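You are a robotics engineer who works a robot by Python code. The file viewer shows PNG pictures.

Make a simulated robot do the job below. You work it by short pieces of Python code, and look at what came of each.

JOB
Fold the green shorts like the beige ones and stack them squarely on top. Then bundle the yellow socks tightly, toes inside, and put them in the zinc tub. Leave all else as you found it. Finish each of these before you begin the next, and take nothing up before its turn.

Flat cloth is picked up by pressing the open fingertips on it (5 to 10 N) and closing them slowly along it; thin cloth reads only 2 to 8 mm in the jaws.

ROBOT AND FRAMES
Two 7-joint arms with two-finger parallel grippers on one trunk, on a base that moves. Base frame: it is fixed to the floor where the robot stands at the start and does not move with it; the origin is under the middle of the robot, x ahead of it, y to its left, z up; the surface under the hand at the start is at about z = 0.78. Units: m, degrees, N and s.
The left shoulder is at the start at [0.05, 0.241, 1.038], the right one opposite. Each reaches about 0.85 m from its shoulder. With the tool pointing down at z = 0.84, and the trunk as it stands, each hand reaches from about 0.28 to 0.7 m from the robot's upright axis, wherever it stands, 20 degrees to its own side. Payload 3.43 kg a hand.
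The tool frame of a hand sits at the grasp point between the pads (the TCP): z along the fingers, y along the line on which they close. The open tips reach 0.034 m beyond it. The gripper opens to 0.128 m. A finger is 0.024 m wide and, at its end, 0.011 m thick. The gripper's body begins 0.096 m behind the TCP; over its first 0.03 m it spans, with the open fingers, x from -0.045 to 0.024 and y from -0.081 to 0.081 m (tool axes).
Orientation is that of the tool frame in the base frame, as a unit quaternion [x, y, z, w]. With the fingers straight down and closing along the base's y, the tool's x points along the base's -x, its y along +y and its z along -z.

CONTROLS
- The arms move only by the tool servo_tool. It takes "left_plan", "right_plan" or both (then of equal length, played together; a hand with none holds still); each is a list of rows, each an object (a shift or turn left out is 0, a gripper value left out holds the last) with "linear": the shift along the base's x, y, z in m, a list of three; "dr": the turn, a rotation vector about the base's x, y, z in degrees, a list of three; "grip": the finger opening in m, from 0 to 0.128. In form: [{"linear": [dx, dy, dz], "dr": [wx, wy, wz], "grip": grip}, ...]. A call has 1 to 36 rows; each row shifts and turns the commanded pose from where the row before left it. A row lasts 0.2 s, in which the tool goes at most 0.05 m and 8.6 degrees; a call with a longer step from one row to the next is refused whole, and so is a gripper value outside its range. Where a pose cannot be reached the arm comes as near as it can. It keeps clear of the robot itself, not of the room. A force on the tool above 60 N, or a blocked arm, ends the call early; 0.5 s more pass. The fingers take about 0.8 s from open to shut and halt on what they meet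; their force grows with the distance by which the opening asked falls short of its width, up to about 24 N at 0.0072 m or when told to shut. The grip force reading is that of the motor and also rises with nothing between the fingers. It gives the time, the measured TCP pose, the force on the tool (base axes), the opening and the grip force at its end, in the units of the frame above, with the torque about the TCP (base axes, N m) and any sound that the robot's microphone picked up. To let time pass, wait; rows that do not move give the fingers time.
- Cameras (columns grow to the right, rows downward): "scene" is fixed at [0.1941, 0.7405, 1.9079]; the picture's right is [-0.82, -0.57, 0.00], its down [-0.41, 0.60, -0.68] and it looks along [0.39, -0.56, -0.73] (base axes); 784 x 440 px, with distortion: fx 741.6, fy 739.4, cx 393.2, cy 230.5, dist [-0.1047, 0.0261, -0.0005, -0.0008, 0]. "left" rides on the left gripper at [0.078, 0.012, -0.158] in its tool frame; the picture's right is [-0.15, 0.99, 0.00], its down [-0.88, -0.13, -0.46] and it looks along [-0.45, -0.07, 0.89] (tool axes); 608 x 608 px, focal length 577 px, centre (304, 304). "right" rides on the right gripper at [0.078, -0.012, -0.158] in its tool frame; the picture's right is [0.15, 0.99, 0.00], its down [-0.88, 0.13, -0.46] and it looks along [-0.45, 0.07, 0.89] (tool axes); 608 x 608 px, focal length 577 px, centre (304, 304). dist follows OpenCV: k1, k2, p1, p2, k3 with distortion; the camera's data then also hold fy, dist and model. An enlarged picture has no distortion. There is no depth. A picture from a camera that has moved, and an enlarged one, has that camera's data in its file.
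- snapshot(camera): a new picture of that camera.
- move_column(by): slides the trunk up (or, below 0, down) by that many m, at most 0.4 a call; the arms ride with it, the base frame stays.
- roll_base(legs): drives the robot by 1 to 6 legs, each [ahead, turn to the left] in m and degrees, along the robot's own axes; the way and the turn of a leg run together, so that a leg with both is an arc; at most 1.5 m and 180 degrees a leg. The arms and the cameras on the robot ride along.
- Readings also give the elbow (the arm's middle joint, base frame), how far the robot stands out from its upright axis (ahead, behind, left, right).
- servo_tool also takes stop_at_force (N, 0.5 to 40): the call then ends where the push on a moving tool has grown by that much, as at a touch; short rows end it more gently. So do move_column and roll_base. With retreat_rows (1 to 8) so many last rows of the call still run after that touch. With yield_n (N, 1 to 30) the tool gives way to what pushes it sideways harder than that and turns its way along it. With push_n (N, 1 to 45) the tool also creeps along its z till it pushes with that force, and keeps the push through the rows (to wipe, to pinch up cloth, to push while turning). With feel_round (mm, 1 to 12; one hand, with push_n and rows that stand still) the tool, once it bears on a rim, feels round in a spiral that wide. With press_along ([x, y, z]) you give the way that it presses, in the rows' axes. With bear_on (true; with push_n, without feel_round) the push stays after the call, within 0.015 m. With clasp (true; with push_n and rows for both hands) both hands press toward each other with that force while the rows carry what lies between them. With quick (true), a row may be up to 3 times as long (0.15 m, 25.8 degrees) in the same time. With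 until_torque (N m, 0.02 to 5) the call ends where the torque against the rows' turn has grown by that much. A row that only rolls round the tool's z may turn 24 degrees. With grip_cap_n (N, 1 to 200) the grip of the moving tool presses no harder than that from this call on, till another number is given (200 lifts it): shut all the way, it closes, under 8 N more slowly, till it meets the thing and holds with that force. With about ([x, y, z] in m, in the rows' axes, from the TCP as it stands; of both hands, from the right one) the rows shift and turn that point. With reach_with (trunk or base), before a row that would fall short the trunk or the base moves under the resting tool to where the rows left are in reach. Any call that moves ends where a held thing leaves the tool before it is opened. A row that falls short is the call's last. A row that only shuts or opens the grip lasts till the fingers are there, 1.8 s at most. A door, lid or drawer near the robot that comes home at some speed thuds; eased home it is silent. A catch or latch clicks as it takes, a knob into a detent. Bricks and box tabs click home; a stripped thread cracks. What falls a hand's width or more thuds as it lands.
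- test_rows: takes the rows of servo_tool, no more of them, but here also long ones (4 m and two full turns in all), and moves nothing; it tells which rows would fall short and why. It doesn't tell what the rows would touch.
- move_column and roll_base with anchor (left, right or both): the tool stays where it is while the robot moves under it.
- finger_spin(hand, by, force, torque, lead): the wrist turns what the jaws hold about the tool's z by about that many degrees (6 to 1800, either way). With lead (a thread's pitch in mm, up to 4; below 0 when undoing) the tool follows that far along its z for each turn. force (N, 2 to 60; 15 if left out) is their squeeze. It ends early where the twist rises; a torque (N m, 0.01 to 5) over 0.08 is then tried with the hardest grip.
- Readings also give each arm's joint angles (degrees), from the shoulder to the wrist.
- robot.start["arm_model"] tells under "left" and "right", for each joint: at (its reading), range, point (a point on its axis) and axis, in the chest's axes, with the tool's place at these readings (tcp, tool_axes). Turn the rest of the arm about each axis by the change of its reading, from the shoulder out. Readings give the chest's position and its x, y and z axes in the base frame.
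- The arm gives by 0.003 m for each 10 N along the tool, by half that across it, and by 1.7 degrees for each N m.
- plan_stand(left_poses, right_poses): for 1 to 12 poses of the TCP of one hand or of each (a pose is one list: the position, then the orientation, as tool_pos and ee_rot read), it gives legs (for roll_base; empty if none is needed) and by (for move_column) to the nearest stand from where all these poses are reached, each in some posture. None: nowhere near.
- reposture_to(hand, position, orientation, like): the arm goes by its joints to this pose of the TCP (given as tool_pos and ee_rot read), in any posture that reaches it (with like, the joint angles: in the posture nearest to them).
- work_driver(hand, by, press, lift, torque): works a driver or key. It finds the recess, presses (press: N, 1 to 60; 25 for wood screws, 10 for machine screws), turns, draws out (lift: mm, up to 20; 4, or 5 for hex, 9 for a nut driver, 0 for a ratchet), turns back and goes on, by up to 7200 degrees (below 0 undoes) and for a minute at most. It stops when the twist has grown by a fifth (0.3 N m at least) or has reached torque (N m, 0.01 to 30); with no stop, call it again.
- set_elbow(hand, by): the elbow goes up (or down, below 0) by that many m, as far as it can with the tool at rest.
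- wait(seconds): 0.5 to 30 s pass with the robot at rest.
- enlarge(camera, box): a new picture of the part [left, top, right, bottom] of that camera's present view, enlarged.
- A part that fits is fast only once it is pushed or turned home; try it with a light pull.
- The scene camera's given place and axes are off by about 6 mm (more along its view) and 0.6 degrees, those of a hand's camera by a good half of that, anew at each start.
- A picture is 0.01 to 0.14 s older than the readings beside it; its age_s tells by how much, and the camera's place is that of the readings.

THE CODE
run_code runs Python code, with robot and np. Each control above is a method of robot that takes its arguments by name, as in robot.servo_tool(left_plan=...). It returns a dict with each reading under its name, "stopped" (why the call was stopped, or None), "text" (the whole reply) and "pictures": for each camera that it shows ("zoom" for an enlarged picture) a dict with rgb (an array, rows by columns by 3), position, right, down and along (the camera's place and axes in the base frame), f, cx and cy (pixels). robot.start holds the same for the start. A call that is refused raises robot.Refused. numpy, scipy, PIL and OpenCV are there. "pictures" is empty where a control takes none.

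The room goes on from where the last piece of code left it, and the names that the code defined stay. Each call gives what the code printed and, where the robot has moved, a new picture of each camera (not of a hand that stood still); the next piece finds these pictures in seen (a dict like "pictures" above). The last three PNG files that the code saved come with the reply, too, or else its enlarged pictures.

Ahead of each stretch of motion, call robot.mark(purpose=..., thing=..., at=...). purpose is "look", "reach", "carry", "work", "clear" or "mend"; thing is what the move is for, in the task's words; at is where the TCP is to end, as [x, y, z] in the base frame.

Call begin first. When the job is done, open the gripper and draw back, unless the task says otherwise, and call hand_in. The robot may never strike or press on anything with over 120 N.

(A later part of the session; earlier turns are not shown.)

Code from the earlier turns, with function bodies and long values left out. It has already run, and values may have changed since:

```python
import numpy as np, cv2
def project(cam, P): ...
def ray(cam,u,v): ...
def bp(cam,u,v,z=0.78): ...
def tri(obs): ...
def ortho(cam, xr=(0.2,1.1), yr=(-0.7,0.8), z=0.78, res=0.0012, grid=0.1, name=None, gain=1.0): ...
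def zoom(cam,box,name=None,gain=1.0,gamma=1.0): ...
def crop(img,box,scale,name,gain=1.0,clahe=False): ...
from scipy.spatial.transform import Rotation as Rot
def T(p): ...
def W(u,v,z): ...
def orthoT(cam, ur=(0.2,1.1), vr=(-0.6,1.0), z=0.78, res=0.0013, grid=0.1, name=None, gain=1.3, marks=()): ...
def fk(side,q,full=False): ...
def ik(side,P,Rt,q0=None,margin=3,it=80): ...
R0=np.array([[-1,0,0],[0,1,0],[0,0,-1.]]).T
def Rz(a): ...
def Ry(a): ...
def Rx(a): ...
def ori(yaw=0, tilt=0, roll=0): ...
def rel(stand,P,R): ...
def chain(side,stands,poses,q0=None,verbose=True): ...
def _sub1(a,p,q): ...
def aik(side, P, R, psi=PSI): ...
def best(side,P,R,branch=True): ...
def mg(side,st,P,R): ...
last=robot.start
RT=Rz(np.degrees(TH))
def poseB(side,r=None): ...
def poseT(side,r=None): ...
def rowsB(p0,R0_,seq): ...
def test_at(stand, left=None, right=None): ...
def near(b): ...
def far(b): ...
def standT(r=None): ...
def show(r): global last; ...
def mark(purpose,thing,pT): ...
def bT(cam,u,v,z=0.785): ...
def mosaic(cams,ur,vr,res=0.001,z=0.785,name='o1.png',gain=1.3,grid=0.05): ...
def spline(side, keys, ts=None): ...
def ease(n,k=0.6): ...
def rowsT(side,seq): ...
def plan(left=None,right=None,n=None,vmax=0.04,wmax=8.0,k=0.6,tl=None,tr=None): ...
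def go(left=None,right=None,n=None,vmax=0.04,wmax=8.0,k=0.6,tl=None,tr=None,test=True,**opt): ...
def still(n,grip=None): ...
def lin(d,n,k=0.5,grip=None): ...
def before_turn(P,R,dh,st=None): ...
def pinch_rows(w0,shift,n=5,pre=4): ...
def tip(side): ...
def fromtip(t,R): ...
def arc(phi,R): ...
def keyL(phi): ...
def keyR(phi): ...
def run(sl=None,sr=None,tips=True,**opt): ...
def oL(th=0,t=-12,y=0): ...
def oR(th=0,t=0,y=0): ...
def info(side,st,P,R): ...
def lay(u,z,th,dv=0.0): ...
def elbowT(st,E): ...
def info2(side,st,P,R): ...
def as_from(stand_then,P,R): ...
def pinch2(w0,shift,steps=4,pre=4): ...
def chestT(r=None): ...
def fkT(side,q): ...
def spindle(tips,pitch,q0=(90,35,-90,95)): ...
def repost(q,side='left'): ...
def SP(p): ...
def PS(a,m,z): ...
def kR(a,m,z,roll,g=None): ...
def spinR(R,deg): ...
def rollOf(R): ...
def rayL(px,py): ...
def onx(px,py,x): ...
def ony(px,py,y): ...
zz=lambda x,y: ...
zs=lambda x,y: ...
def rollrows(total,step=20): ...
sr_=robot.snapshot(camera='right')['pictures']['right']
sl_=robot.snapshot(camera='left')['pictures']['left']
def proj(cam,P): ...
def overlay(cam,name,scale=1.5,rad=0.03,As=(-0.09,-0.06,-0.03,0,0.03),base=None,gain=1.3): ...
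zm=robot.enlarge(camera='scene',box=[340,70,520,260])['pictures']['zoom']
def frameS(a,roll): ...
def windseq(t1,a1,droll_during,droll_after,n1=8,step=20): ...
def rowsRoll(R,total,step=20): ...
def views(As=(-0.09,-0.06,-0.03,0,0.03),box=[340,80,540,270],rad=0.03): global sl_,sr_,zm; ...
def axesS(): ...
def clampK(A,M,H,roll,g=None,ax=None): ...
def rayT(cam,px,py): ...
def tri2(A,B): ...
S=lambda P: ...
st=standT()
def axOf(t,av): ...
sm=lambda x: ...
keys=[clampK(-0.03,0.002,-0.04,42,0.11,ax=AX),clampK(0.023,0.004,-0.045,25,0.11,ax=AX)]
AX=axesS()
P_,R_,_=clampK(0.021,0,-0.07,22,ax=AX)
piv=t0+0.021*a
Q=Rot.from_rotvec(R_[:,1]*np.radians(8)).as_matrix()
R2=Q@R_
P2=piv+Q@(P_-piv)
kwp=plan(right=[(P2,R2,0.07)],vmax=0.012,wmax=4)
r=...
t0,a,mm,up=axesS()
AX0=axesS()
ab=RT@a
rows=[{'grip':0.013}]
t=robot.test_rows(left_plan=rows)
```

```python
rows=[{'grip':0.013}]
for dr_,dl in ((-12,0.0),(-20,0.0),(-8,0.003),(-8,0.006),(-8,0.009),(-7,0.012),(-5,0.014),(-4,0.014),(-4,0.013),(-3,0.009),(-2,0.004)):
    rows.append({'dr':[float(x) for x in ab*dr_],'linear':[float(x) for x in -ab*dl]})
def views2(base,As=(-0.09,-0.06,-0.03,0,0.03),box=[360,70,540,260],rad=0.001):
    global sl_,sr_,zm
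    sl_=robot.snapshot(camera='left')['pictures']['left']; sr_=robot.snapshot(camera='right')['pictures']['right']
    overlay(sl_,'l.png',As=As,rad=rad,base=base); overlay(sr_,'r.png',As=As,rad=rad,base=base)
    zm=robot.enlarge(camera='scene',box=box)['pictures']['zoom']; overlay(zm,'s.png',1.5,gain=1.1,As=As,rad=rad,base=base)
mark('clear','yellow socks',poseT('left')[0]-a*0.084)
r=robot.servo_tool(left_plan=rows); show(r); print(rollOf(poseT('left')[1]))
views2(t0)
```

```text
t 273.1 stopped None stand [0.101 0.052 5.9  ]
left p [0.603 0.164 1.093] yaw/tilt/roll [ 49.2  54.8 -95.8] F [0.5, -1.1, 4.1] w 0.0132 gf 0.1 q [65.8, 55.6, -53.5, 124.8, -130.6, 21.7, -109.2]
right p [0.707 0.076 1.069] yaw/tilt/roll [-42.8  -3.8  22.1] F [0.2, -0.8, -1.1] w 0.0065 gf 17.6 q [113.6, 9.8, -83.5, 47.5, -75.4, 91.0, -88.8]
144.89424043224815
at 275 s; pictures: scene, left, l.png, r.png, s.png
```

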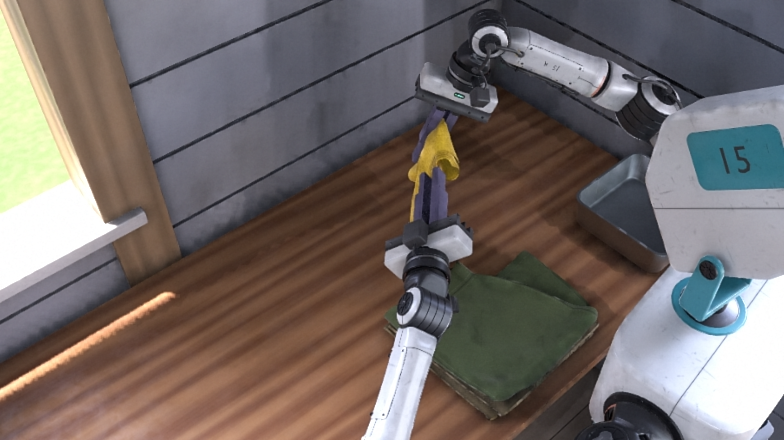

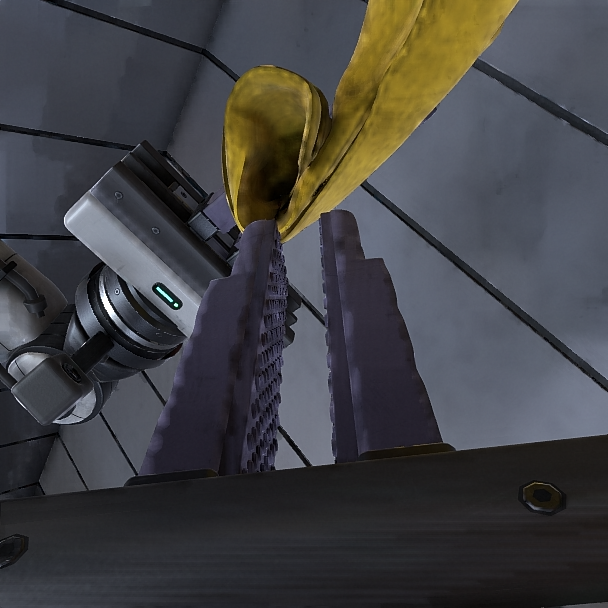

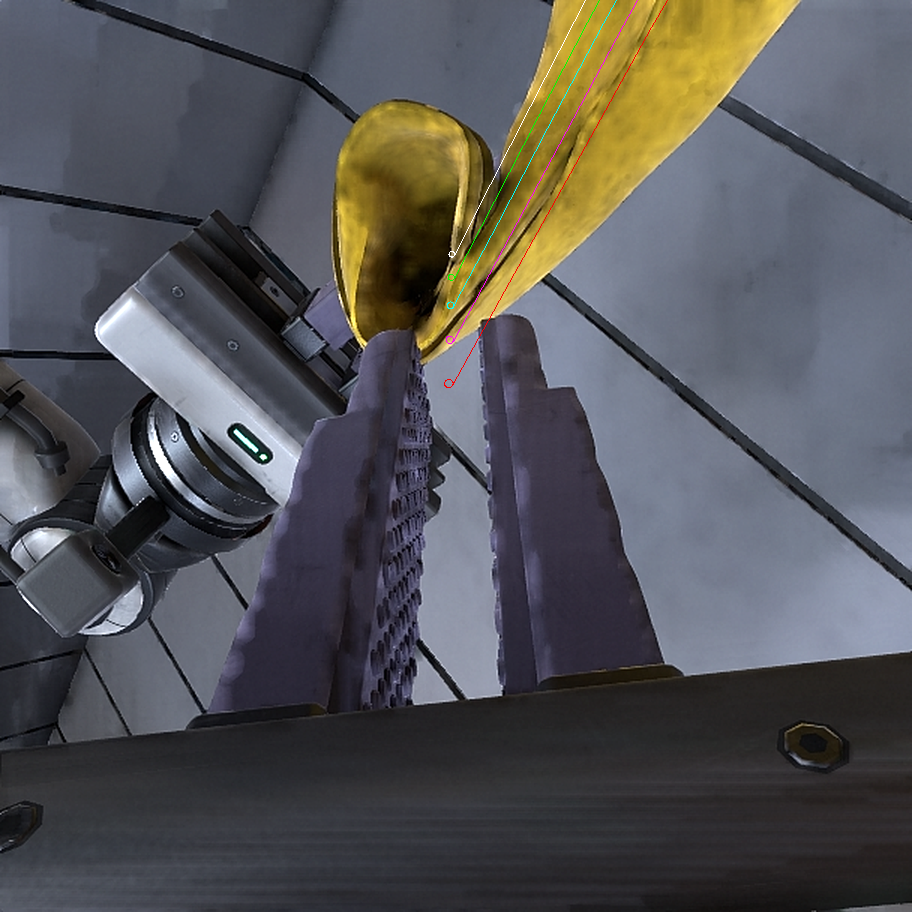

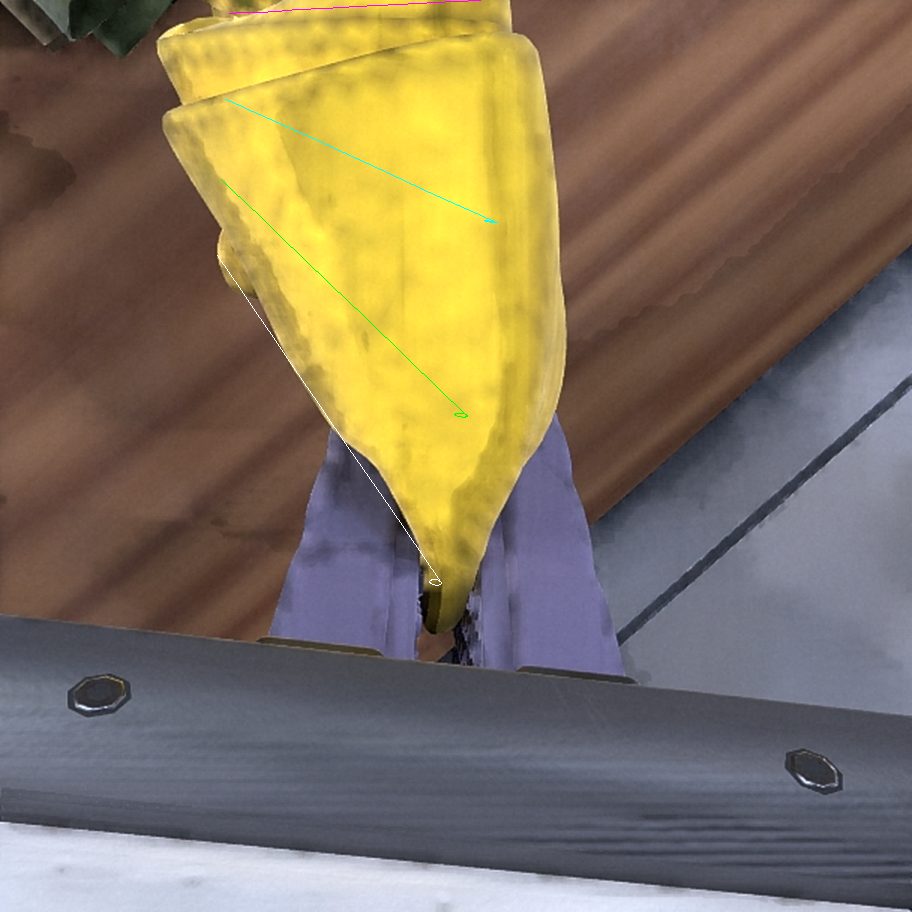

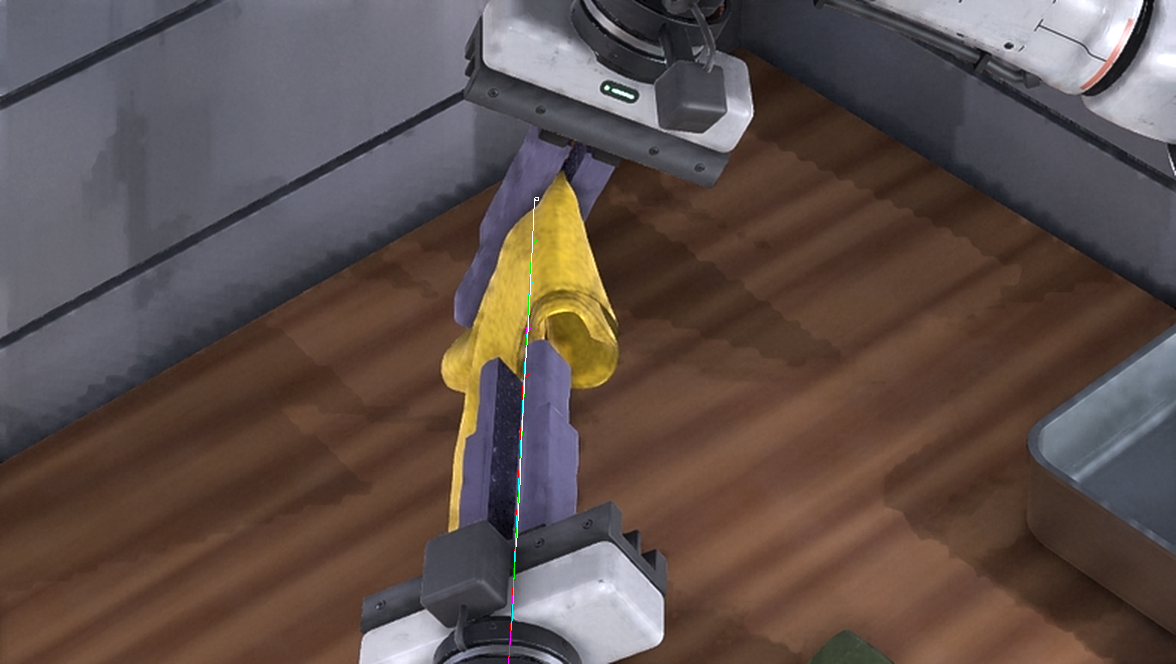

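```python
t0,a,mm,up=AX0
for pl,ps,n in (((390,102),(590,388),'loop bottom'),((335,200),(617,345),'loop -m'),((420,362),(545,297),'loop top')):
    P,e=tri2((sl_,pl[0]/1.5,pl[1]/1.5),(zm,ps[0]/1.5,ps[1]/1.5)); print(n,S(P),round(e,4))
for pl in ((390,102),(335,200),(350,330),(420,362),(470,150),(495,175),(520,260),(560,200),(600,235),(700,115),(545,50)):
    o,d=rayT(sl_,pl[0]/1.5,pl[1]/1.5); print(pl,*[S(o+d*((t0+A*a-o)@a)/(d@a)) for A in (-0.055,-0.04)])
tb=t0-0.084*a-0.012*mm-0.01*up
for tp,pt in ((tb,4),(tb,0),(tb,-5),(t0-0.02*a-0.012*mm-0.01*up,0),(t0-0.02*a-0.012*mm-0.01*up,-12)):
    qn=spindle(tp,pt,(90,45,-85,115)); pn,Rn,J=fkT('left',[*qn,160,0,168]); print(np.round(tp,3),pt,np.round(qn),'yaw',round(np.degrees(np.arctan2(Rn[1,2],Rn[0,2])),1),'start roll',round(rollOf(Rn)))
```

```text
loop bottom [-0.054 -0.035 -0.045] 0.0074
loop -m [-0.05  -0.042 -0.017] 0.001
loop top [-0.051 -0.005  0.013] 0.0035
(390, 102) [-0.055 -0.039 -0.045] [-0.04  -0.039 -0.043]
(335, 200) [-0.055 -0.042 -0.018] [-0.04  -0.042 -0.015]
(350, 330) [-0.055 -0.025  0.011] [-0.04  -0.024  0.017]
(420, 362) [-0.055 -0.004  0.011] [-0.04  -0.002  0.017]
(470, 150) [-0.055 -0.017 -0.044] [-0.04  -0.016 -0.042]
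(495, 175) [-0.055 -0.009 -0.041] [-0.04  -0.007 -0.039]
(520, 260) [-0.055  0.007 -0.026] [-0.04   0.01  -0.023]
(560, 200) [-0.055  0.008 -0.043] [-0.04   0.011 -0.042]
(600, 235) [-0.055  0.022 -0.04 ] [-0.04   0.026 -0.038]
(700, 115) [-0.055  0.029 -0.075] [-0.04   0.033 -0.076]
(545, 50) [-0.055 -0.011 -0.071] [-0.04  -0.01  -0.071]
[0.617 0.13  1.086] 4 [ 91.  61. -86. 120.] yaw -53.6 start roll -55
[0.617 0.13  1.086] 0 [106.  61. -99. 120.] yaw -53.2 start roll -49
[0.617 0.13  1.086] -5 [ 123.   58. -115.  120.] yaw -52.1 start roll -42
[0.662 0.084 1.09 ] 0 [103.  49. -97. 110.] yaw -54.7 start roll -49
[0.662 0.084 1.09 ] -12 [ 133.   41. -124.  110.] yaw -50.6 start roll -29
at 275 s; pictures: none, as the robot has not moved
```

```python
def dirv(pt,yw): return np.array([np.cos(np.radians(pt))*np.cos(np.radians(yw)),np.cos(np.radians(pt))*np.sin(np.radians(yw)),np.sin(np.radians(pt))])
tg=t0-0.02*a-0.012*mm-0.017*up          # tips at the new grip
tb=tg-0.066*dirv(2,-51)
qn=spindle(tb,2,(90,45,-85,115)); aM=fkT('left',[*qn,0,0,0])[1][:,2]; print(np.round(qn),aM,S(tb))
seq=windseq(tb,aM,-18,0,4); r1=rowsT('left',seq); print([round(np.linalg.norm(x['dr']),1) for x in r1])
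rem=-(rollOf(seq[-1][1])+360+10); print(rem)
r2=rowsRoll(seq[-1][1],rem,23.5)
r2[-5]['grip']=0.10
t=robot.test_rows(left_plan=r1+r2); print(t['text'],len(r1+r2))
if t['text'].startswith('every row'):
    mark('reach','yellow socks',tg-0.034*aM)
    r=robot.servo_tool(left_plan=r1+r2); show(r); print(rollOf(poseT('left')[1]),S(tip('left')))
    views2(tg,As=(-0.06,-0.03,0,0.03,0.06))
```

```text
[ 97.  62. -92. 120.] [ 0.604 -0.797  0.035] [-0.086 -0.006 -0.015]
[np.float64(3.8), np.float64(6.1), np.float64(6.1), np.float64(3.8)]
-496.8942404322481
every row is in reach 27
t 282.2 stopped None stand [0.101 0.052 5.9  ]
left p [0.6   0.162 1.08 ] yaw/tilt/roll [-131.1  -79.6  101.7] F [0.8, -0.2, 2.9] w 0.0998 gf 0.1 q [97.6, 61.8, -92.8, 120.5, 131.2, 0.7, 154.0]
right p [0.707 0.076 1.069] yaw/tilt/roll [-42.8  -3.8  22.1] F [0.3, -1.2, -1.5] w 0.0065 gf 17.4 q [114.0, 9.8, -84.5, 47.5, -74.5, 90.6, -88.9]
-10.1993918293 [-0.088 -0.006 -0.015]
at 282 s; pictures: scene, left, l.png, r.png, s.png
```

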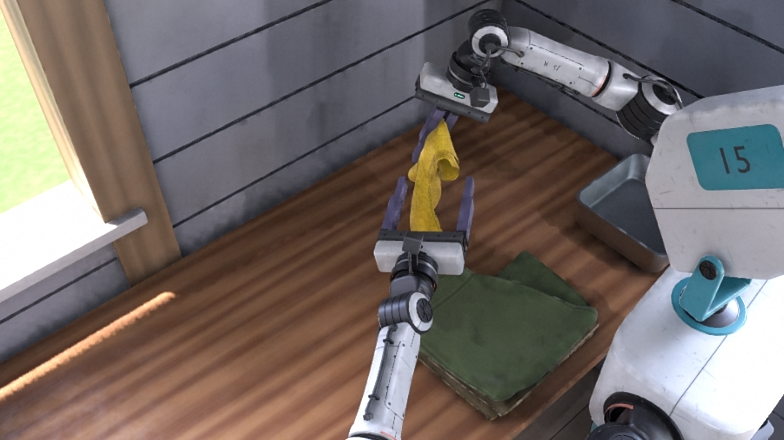

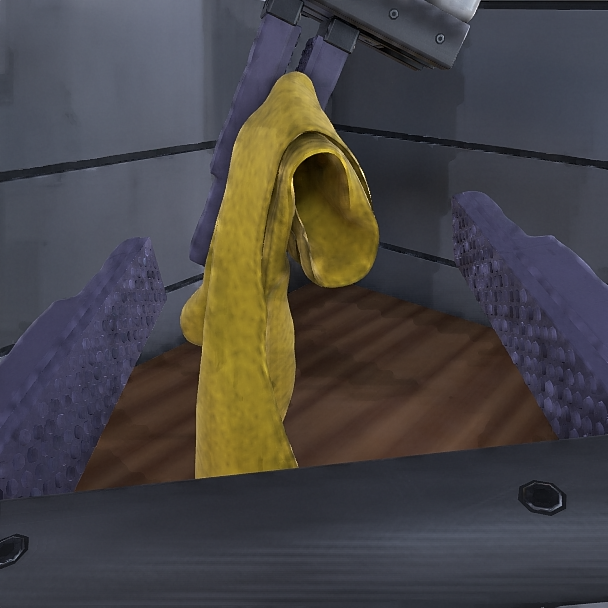

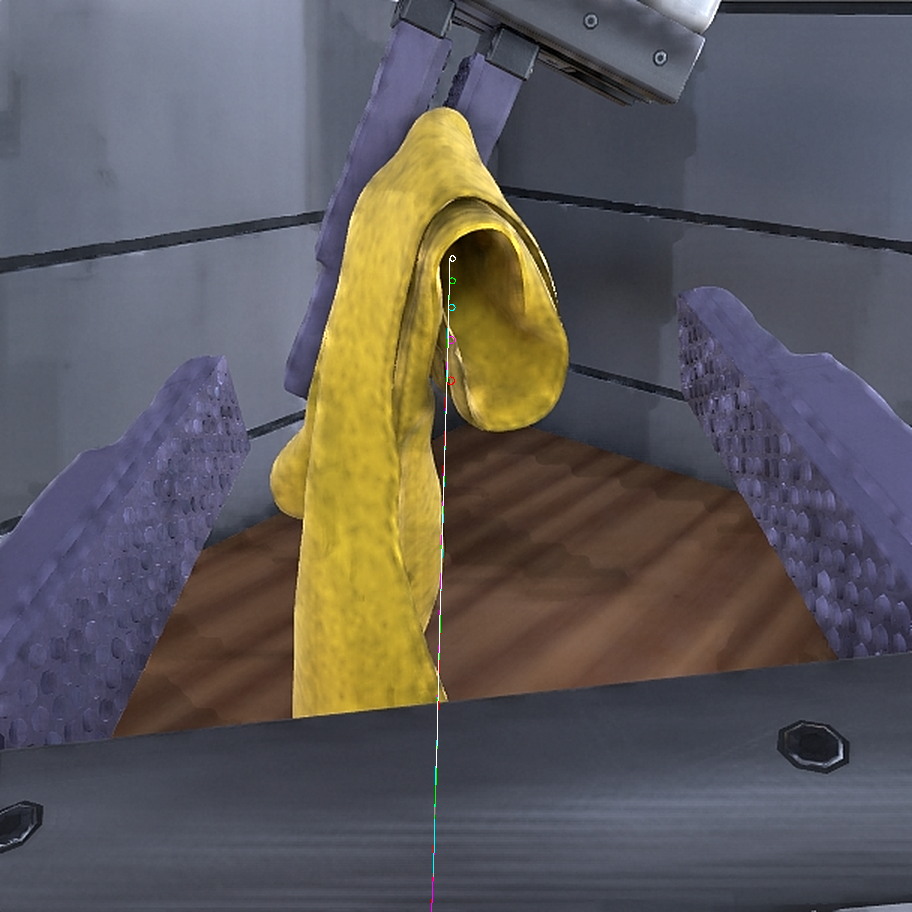

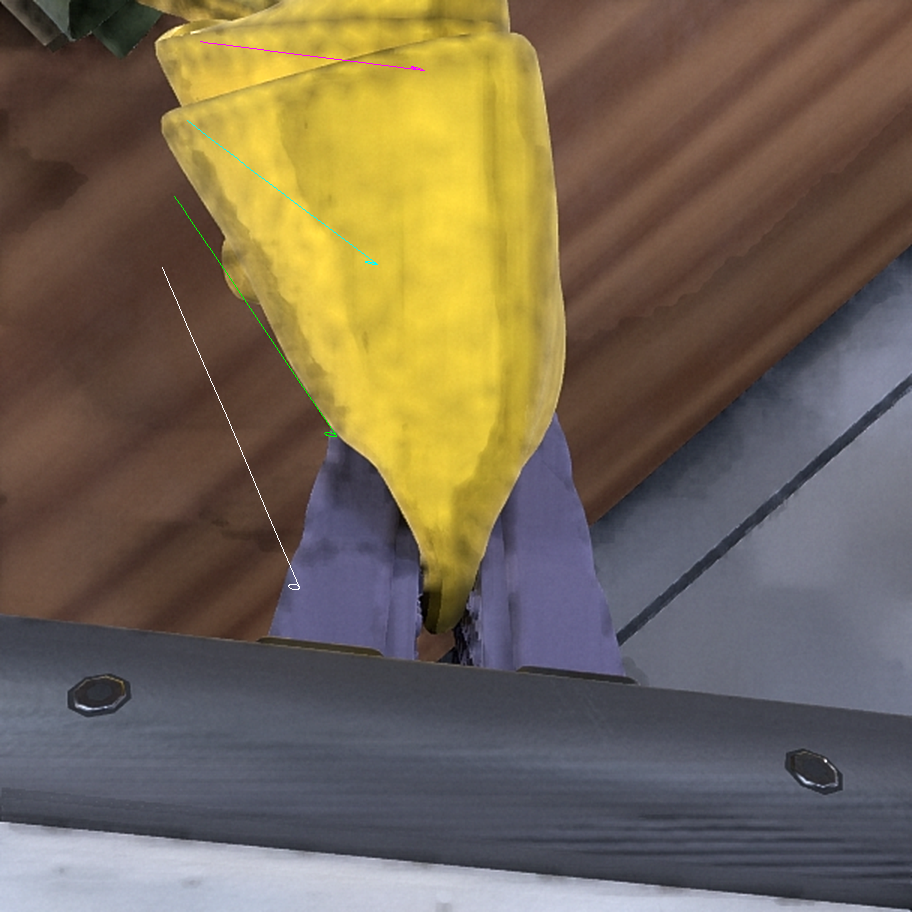

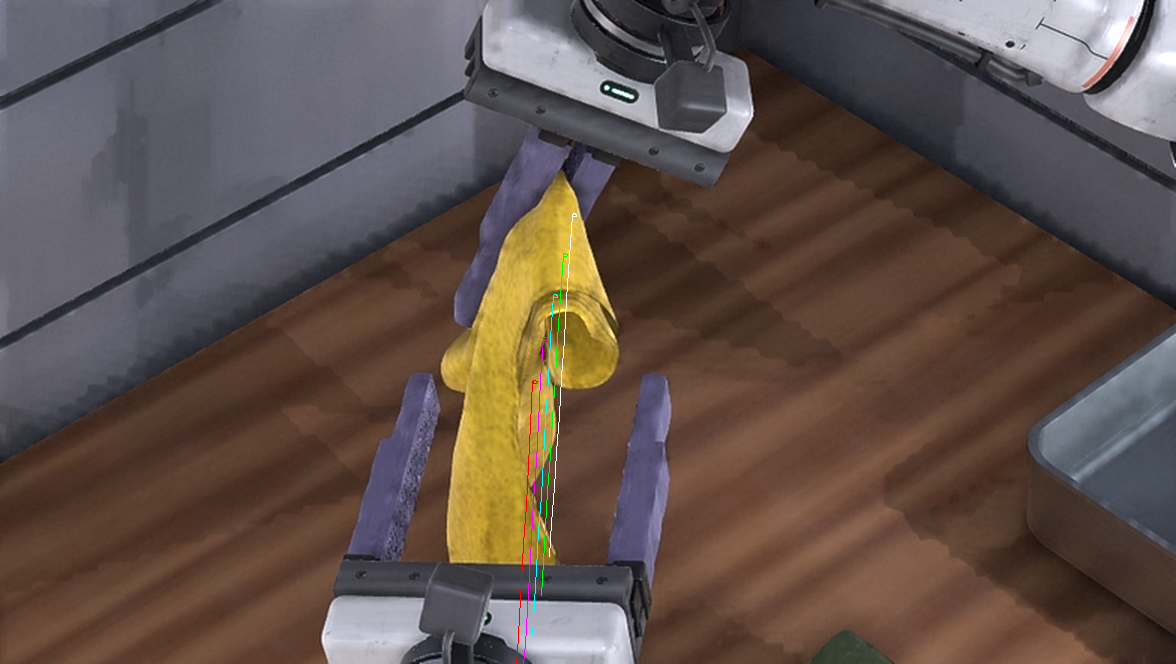

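```python
aG=dirv(2,-51); RG=frameS(aG,-10); tg2=tg+0.002*mm+0.001*a
mark('reach','yellow socks',tg2-0.034*aG)
kwp=plan(left=[(tg2-0.034*aG,RG,0.085)],vmax=0.02,wmax=5)
rows=kwp['left_plan']+[{'grip':0.0}]
t=robot.test_rows(left_plan=rows); print(t['text'],len(rows))
if t['text'].startswith('every row'):
    r=robot.servo_tool(left_plan=rows,grip_cap_n=200); show(r); print(rollOf(poseT('left')[1]),S(tip('left')))
    views(As=(-0.06,-0.03,0,0.03,0.06),box=[360,70,540,260],rad=0.02)
```

```text
every row is in reach 6
t 286.9 stopped None stand [0.101 0.052 5.9  ]
left p [0.644 0.113 1.081] yaw/tilt/roll [-129.1  -80.   101.7] F [5.5, 2.6, 4.1] w 0.0096 gf 24.3 q [107.8, 47.7, -105.6, 112.6, 137.8, 10.8, 152.5]
right p [0.707 0.074 1.07 ] yaw/tilt/roll [-42.5  -3.8  22.1] F [-2.8, -3.9, -0.7] w 0.0067 gf 19.0 q [114.0, 10.1, -84.4, 47.7, -74.5, 90.7, -89.0]
-9.792166339341144 [-0.021 -0.007 -0.017]
at 288 s; pictures: scene, left, l.png, r.png, s.png
```

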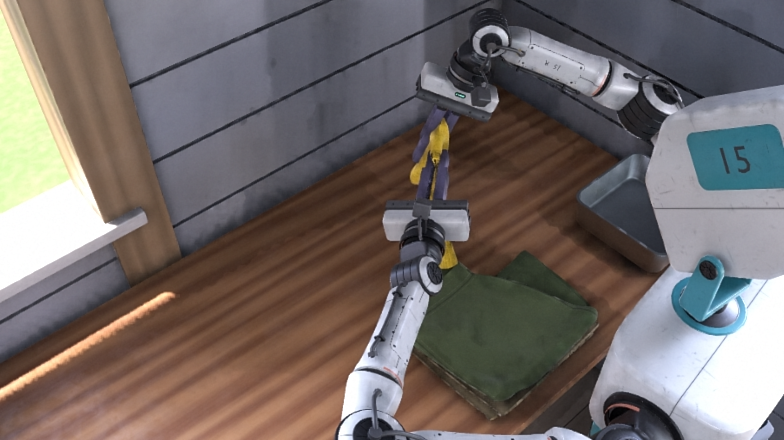

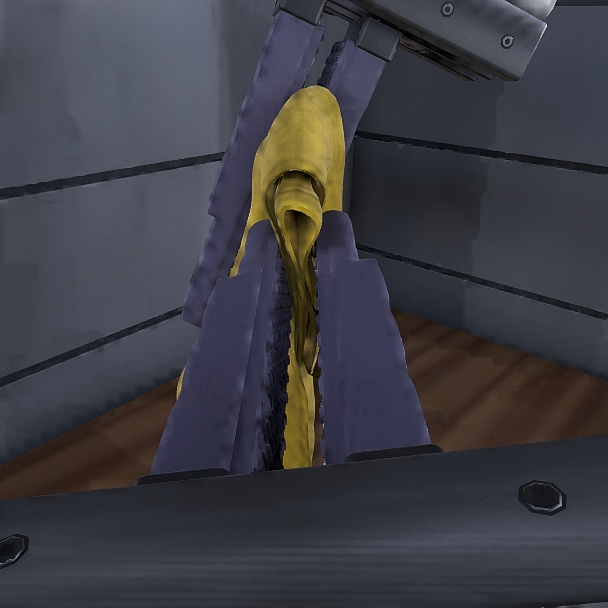

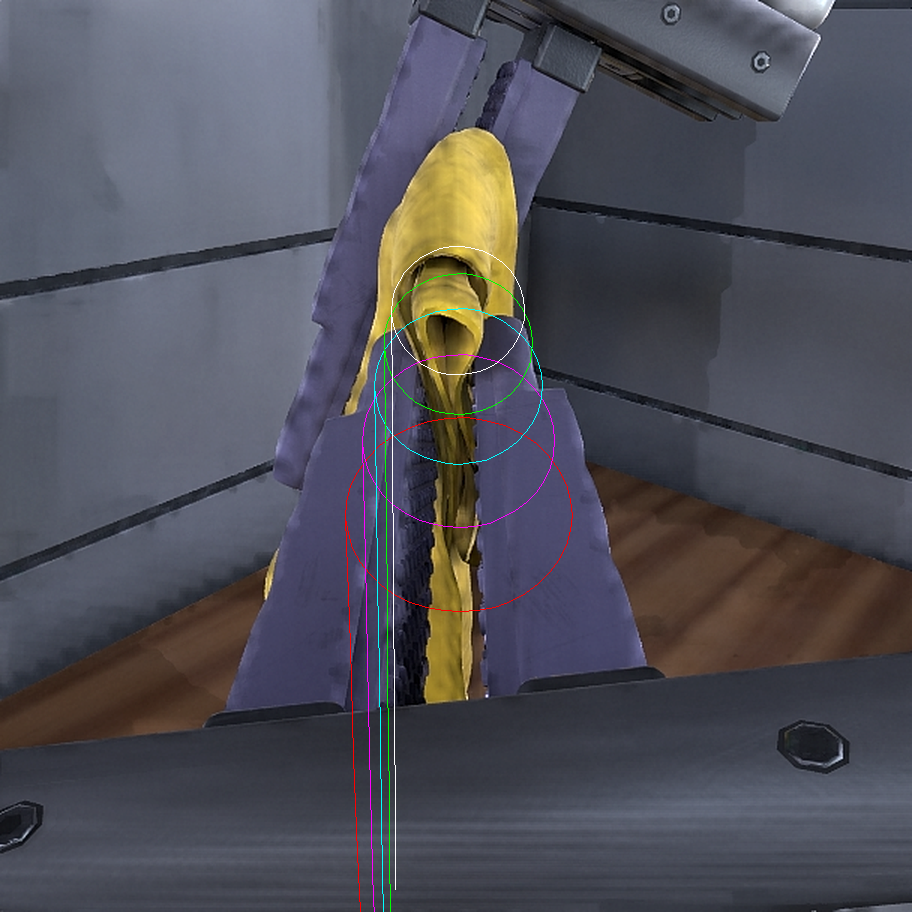

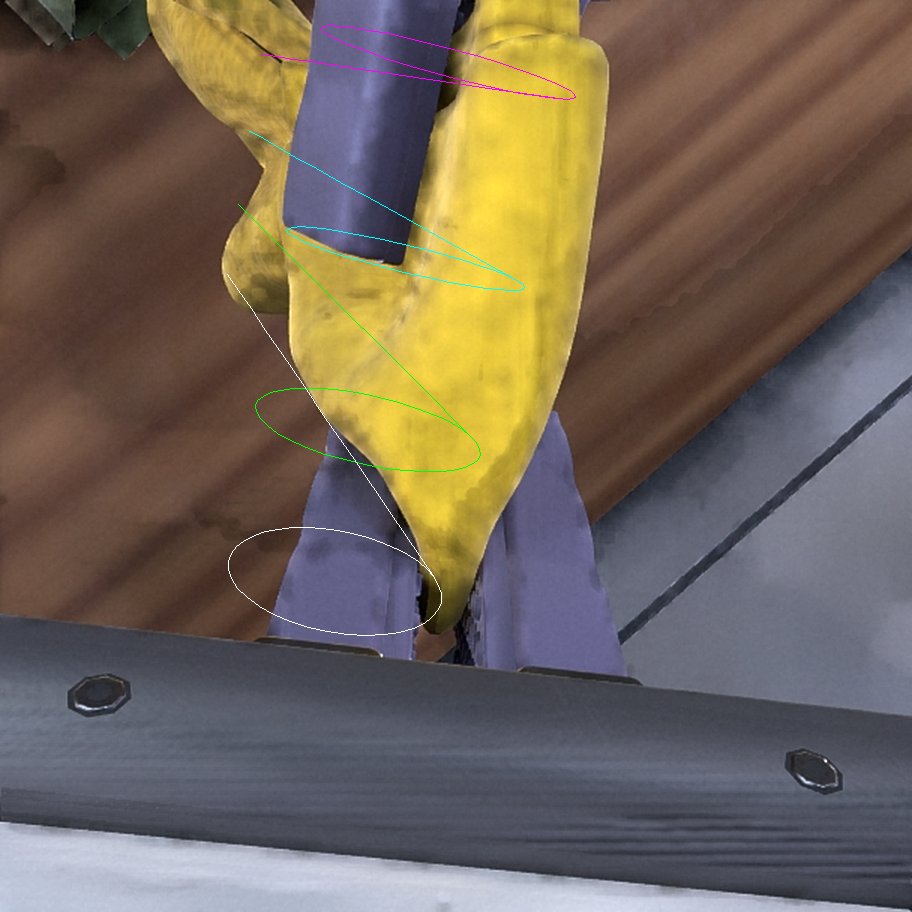

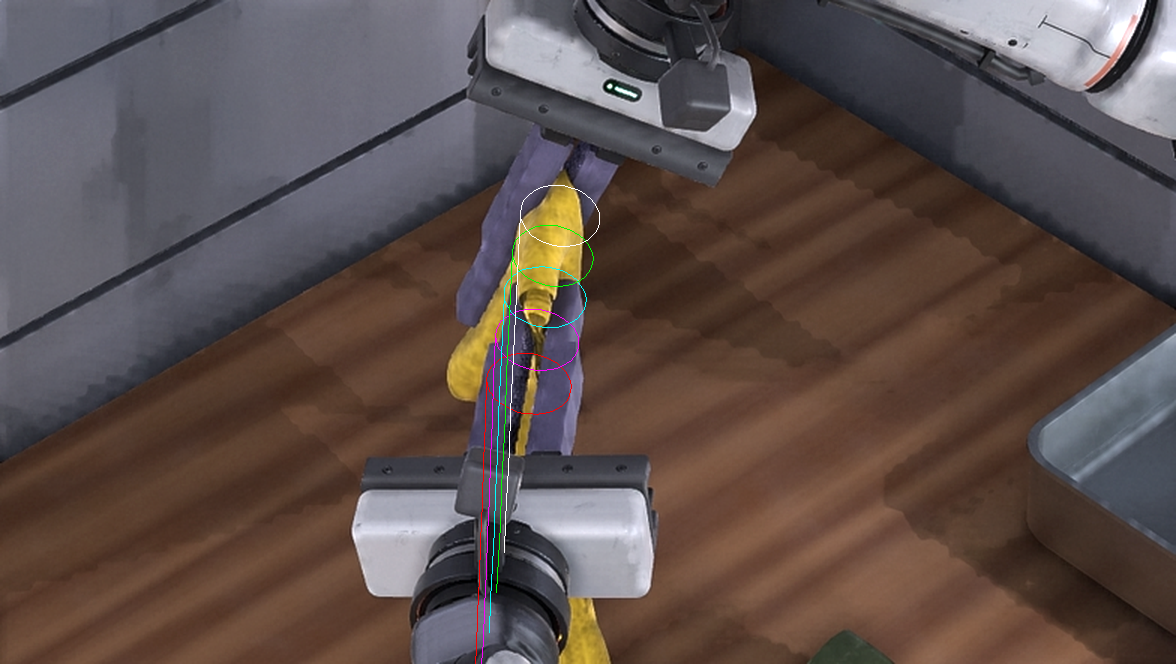

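```python
AX=axesS(); t0,a,mm,up=AX
keys=[clampK(0.045,0.005,0.0,32,0.10,ax=AX),clampK(0.04,-0.02,0.10,42,0.10,ax=AX)]
for k in keys: print(info2('right',st,k[0],k[1]))
rows=plan(right=keys,vmax=0.03,wmax=6)['right_plan']
for x in rows: x.pop('grip',None)
rows=[{'grip':0.10}]+rows
t=robot.test_rows(right_plan=rows); print(t['text'],len(rows))
qn=spindle(t0,1,(100,48,-98,112)); aM=fkT('left',[*qn,0,0,0])[1][:,2]; print(np.round(qn),aM)
if t['text'].startswith('every row'):
    mark('clear','yellow socks',keys[-1][0])
    r=robot.servo_tool(right_plan=rows); show(r); print(T(np.array(last['right_elbow'])))
    seq=windseq(t0,aM,14,0,3); r1=rowsT('left',seq); r2=rowsRoll(seq[-1][1],186,19)
    t=robot.test_rows(left_plan=r1+r2); print(t['text'],[round(np.linalg.norm(x['dr']),1) for x in r1])
    if t['text'].startswith('every row'):
        mark('work','yellow socks',seq[-1][0])
        r=robot.servo_tool(left_plan=r1+r2); show(r); print(rollOf(poseT('left')[1]))
    views(As=(-0.06,-0.03,0,0.03,0.06),box=[360,70,540,260],rad=0.03)
```

```text
Traceback (most recent call last):
  File "code132", line 3, in <module>
    for k in keys: print(info2('right',st,k[0],k[1]))
                         ~~~~~^^^^^^^^^^^^^^^^^^^^^^
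  File "code58", line 4, in info2
    m,q,E,Wr=best(side,*rel(st,P,R))
             ~~~~^^^^^^^^^^^^^^^^^^^
  File "code10", line 29, in best
    r=aik(side,P,R)
  File "code10", line 26, in aik
    q=np.vstack(out); mg=np.minimum(q-RG[:,0],RG[:,1]-q);
                                    ~^~~~~~~~
ValueError: operands could not be broadcast together with shapes (288,7) (3,)
at 288 s; pictures: none, as the robot has not moved
```

```python
print(robot.start['arm_model']['right']['range'])
import types
used=set()
for fn in (aik,best,rel,elbowT,info2,fkT,spindle,spline,plan,rowsT,ease,poseT,tip,fromtip,ori,lin,still,mark,show,standT,T,W,zoom,bT,go,run):
    used|={n for n in fn.__code__.co_names if n in globals() and not isinstance(globals()[n],(types.FunctionType,types.ModuleType))}
    for c in fn.__code__.co_consts:
        if isinstance(c,types.CodeType): used|={n for n in c.co_names if n in globals() and not isinstance(globals()[n],(types.FunctionType,types.ModuleType))}
print({n:np.shape(globals()[n]) if isinstance(globals()[n],np.ndarray) else type(globals()[n]).__name__ for n in used})
```

```text
[[-66.0, 170.0], [-23.0, 147.0], [-147.0, 147.0], [2.0, 144.0], [-164.0, 164.0], [-115.0, 115.0], [-172.0, 172.0]]
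{'RT': (3, 3), 'TH': 'float64', 'last': 'dict', 'Slerp': 'type', 'x': 'dict', 'Z': (3,), 'L3': 'float', 'Rot': 'type', 'U': (3,), 'L1': 'float', 'V': (3,), 'R0': (3, 3), 'RG': (3, 3), 'PchipInterpolator': 'type', 'robot': 'Robot', 'L2': 'float'}
at 288 s; pictures: none, as the robot has not moved
```

```python
RG=np.array(robot.start['arm_model']['left']['range']); print(R0)
AX=axesS(); t0,a,mm,up=AX
keys=[clampK(0.045,0.005,0.0,32,0.10,ax=AX),clampK(0.04,-0.02,0.10,42,0.10,ax=AX)]
inf=[info2('right',st,k[0],k[1]) for k in keys]; print(inf)
rows=plan(right=keys,vmax=0.03,wmax=6)['right_plan']
for x in rows: x.pop('grip',None)
rows=[{'grip':0.10}]+rows
t=robot.test_rows(right_plan=rows); print(t['text'],len(rows))
qn=spindle(t0,1,(100,48,-98,112)); aM=fkT('left',[*qn,0,0,0])[1][:,2]; print(np.round(qn),aM)
if t['text'].startswith('every row') and all(i!='out' and i[3]>-0.38 for i in inf):
    mark('clear','yellow socks',keys[-1][0])
    r=robot.servo_tool(right_plan=rows); show(r); print(T(np.array(last['right_elbow'])))
    seq=windseq(t0,aM,14,0,3); r1=rowsT('left',seq); r2=rowsRoll(seq[-1][1],186,19)
    t=robot.test_rows(left_plan=r1+r2); print(t['text'],[round(np.linalg.norm(x['dr']),1) for x in r1])
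    if t['text'].startswith('every row'):
        mark('work','yellow socks',seq[-1][0])
        r=robot.servo_tool(left_plan=r1+r2); show(r); print(rollOf(poseT('left')[1]))
    views(As=(-0.06,-0.03,0,0.03,0.06),box=[360,70,540,260],rad=0.03)
```

```text
[[-1.  0.  0.]
 [ 0.  1.  0.]
 [ 0.  0. -1.]]
[(38, array([ 130.,   19., -102.,   65.,  -65.,   76.,  -77.]), array([ 0.41, -0.26,  1.23]), np.float64(-0.261)), (35, array([134.,  37., -89.,  88., -72.,  79., -67.]), array([ 0.37, -0.35,  1.21]), np.float64(-0.35))]
every row is in reach 9
[ 98.  49. -93. 109.] [ 0.581 -0.814  0.017]
t 291.3 stopped None stand [0.101 0.052 6.   ]
left p [0.642 0.111 1.081] yaw/tilt/roll [-129.3  -80.   101.9] F [1.1, -0.2, 3.3] w 0.0091 gf 23.2 q [107.3, 47.7, -104.9, 112.7, 137.3, 10.3, 152.6]
right p [ 0.609 -0.007  1.17 ] yaw/tilt/roll [-51.    2.3  41.9] F [0.5, 0.1, 0.5] w 0.1001 gf 0.0 q [125.4, 39.3, -78.3, 94.6, -79.6, 83.9, -61.8]
[ 0.392 -0.342  1.19 ]
every row is in reach [np.float64(4.1), np.float64(6.1), np.float64(4.2)]
t 294.9 stopped None stand [0.101 0.052 5.9  ]
left p [0.647 0.115 1.081] yaw/tilt/roll [-151.    79.7   96.2] F [1.5, 0.0, 4.1] w 0.0091 gf 22.3 q [98.2, 48.7, -93.6, 108.7, 33.1, 0.7, 52.6]
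right p [ 0.61  -0.007  1.17 ] yaw/tilt/roll [-51.    2.3  41.6] F [0.5, 0.1, -0.9] w 0.1001 gf 0.1 q [125.4, 39.1, -78.4, 94.4, -79.5, 84.0, -61.9]
-169.76115124141234
at 296 s; pictures: scene, right, left, l.png, r.png, s.png
```

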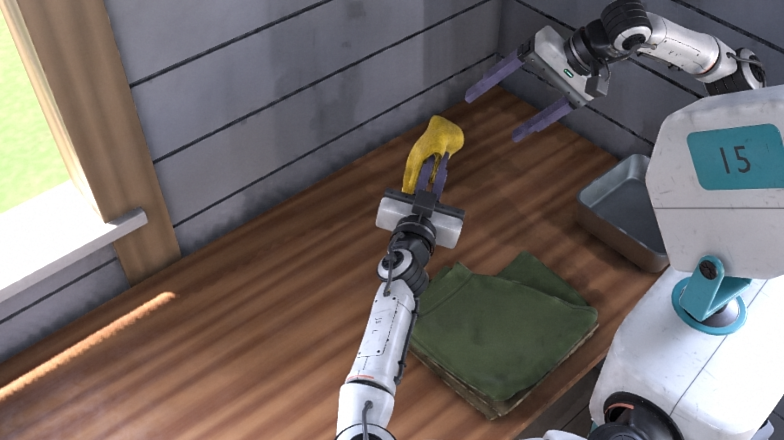

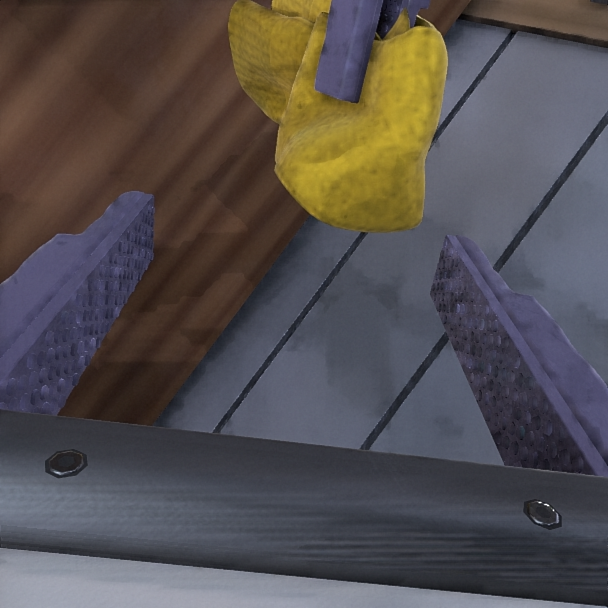

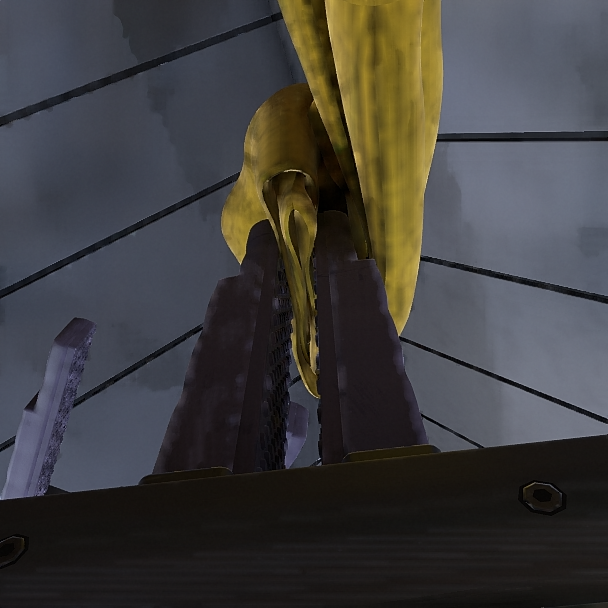

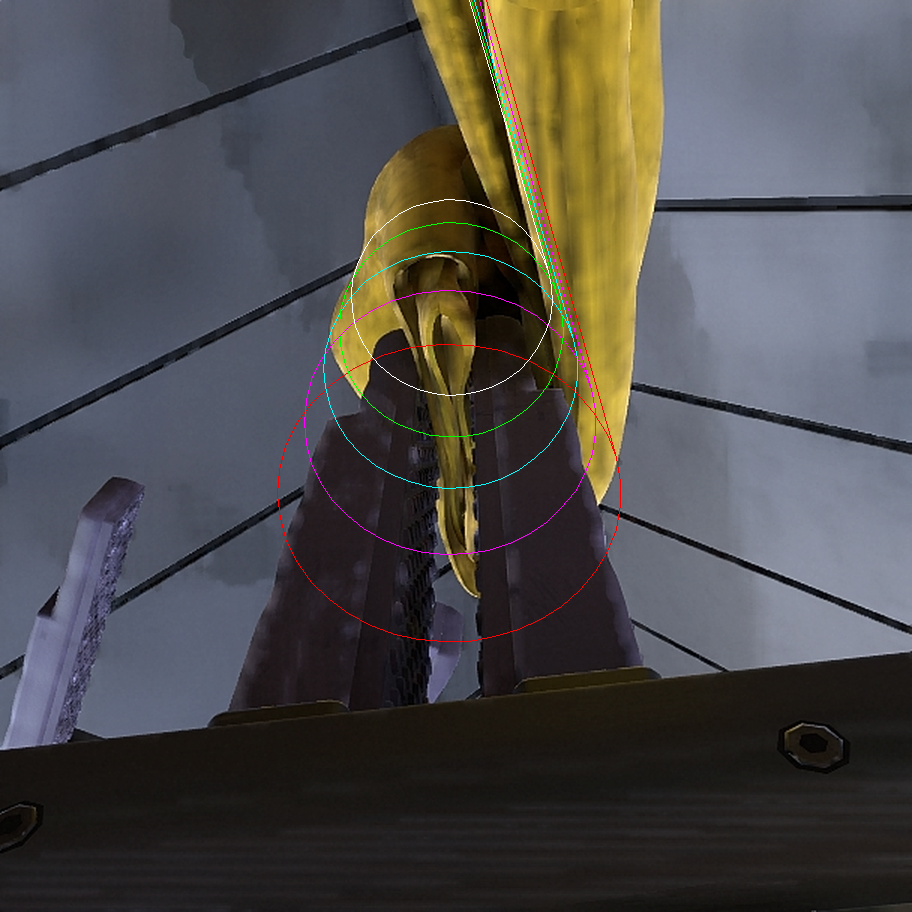

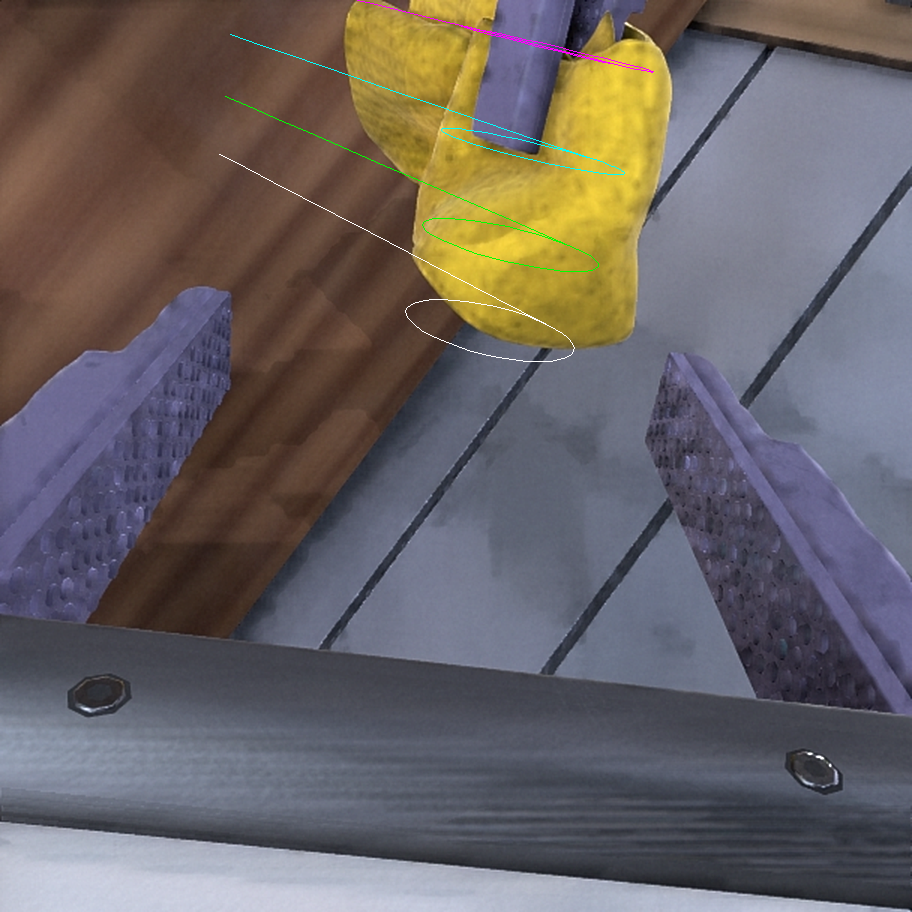

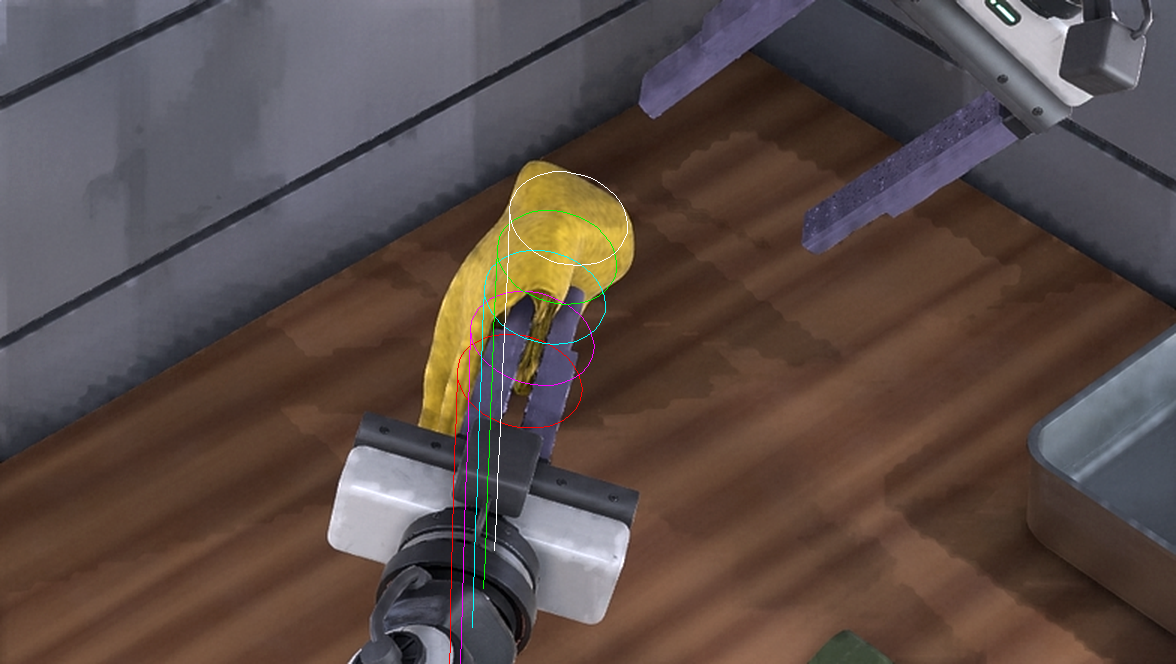

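```python
t0,a,mm,up=axesS(); print(t0)
t1=np.array([0.675,0.085,1.07]); qn=spindle(t1,-17,(130,35,-125,108)); a1=fkT('left',[*qn,0,0,0])[1][:,2]; print(np.round(qn),a1,rollOf(fkT('left',[*qn,-163,0,-171])[1]))
seq=windseq(t1,a1,30,0,6); r1=rowsT('left',seq); r2=rowsRoll(seq[-1][1],110,19)
t=robot.test_rows(left_plan=r1+r2); print(t['text'],[round(np.linalg.norm(x['dr']),1) for x in r1])
if t['text'].startswith('every row'):
    mark('work','yellow socks',seq[-1][0])
    r=robot.servo_tool(left_plan=r1+r2); show(r); print(rollOf(poseT('left')[1]))
    views(As=(-0.06,-0.03,0,0.03,0.06),box=[360,70,540,260],rad=0.03)
```

```text
[0.666 0.087 1.082]
[ 137.   35. -130.  107.] [ 0.641 -0.71  -0.292] -81.54978460469208
every row is in reach [np.float64(4.0), np.float64(6.3), np.float64(7.4), np.float64(7.3), np.float64(6.1), np.float64(3.8)]
t 298.6 stopped None stand [0.101 0.052 5.9  ]
left p [0.653 0.109 1.08 ] yaw/tilt/roll [-164.5  -56.3   58.8] F [0.7, -0.2, 2.5] w 0.0089 gf 22.0 q [137.2, 34.9, -130.1, 107.6, -20.0, -0.4, -5.9]
right p [ 0.61  -0.007  1.17 ] yaw/tilt/roll [-51.    2.3  41.6] F [-0.9, 0.1, -0.1] w 0.1001 gf 0.0 q [125.4, 39.1, -78.4, 94.4, -79.5, 84.0, -61.9]
-29.66154274168743
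at 300 s; pictures: scene, left, l.png, r.png, s.png
```

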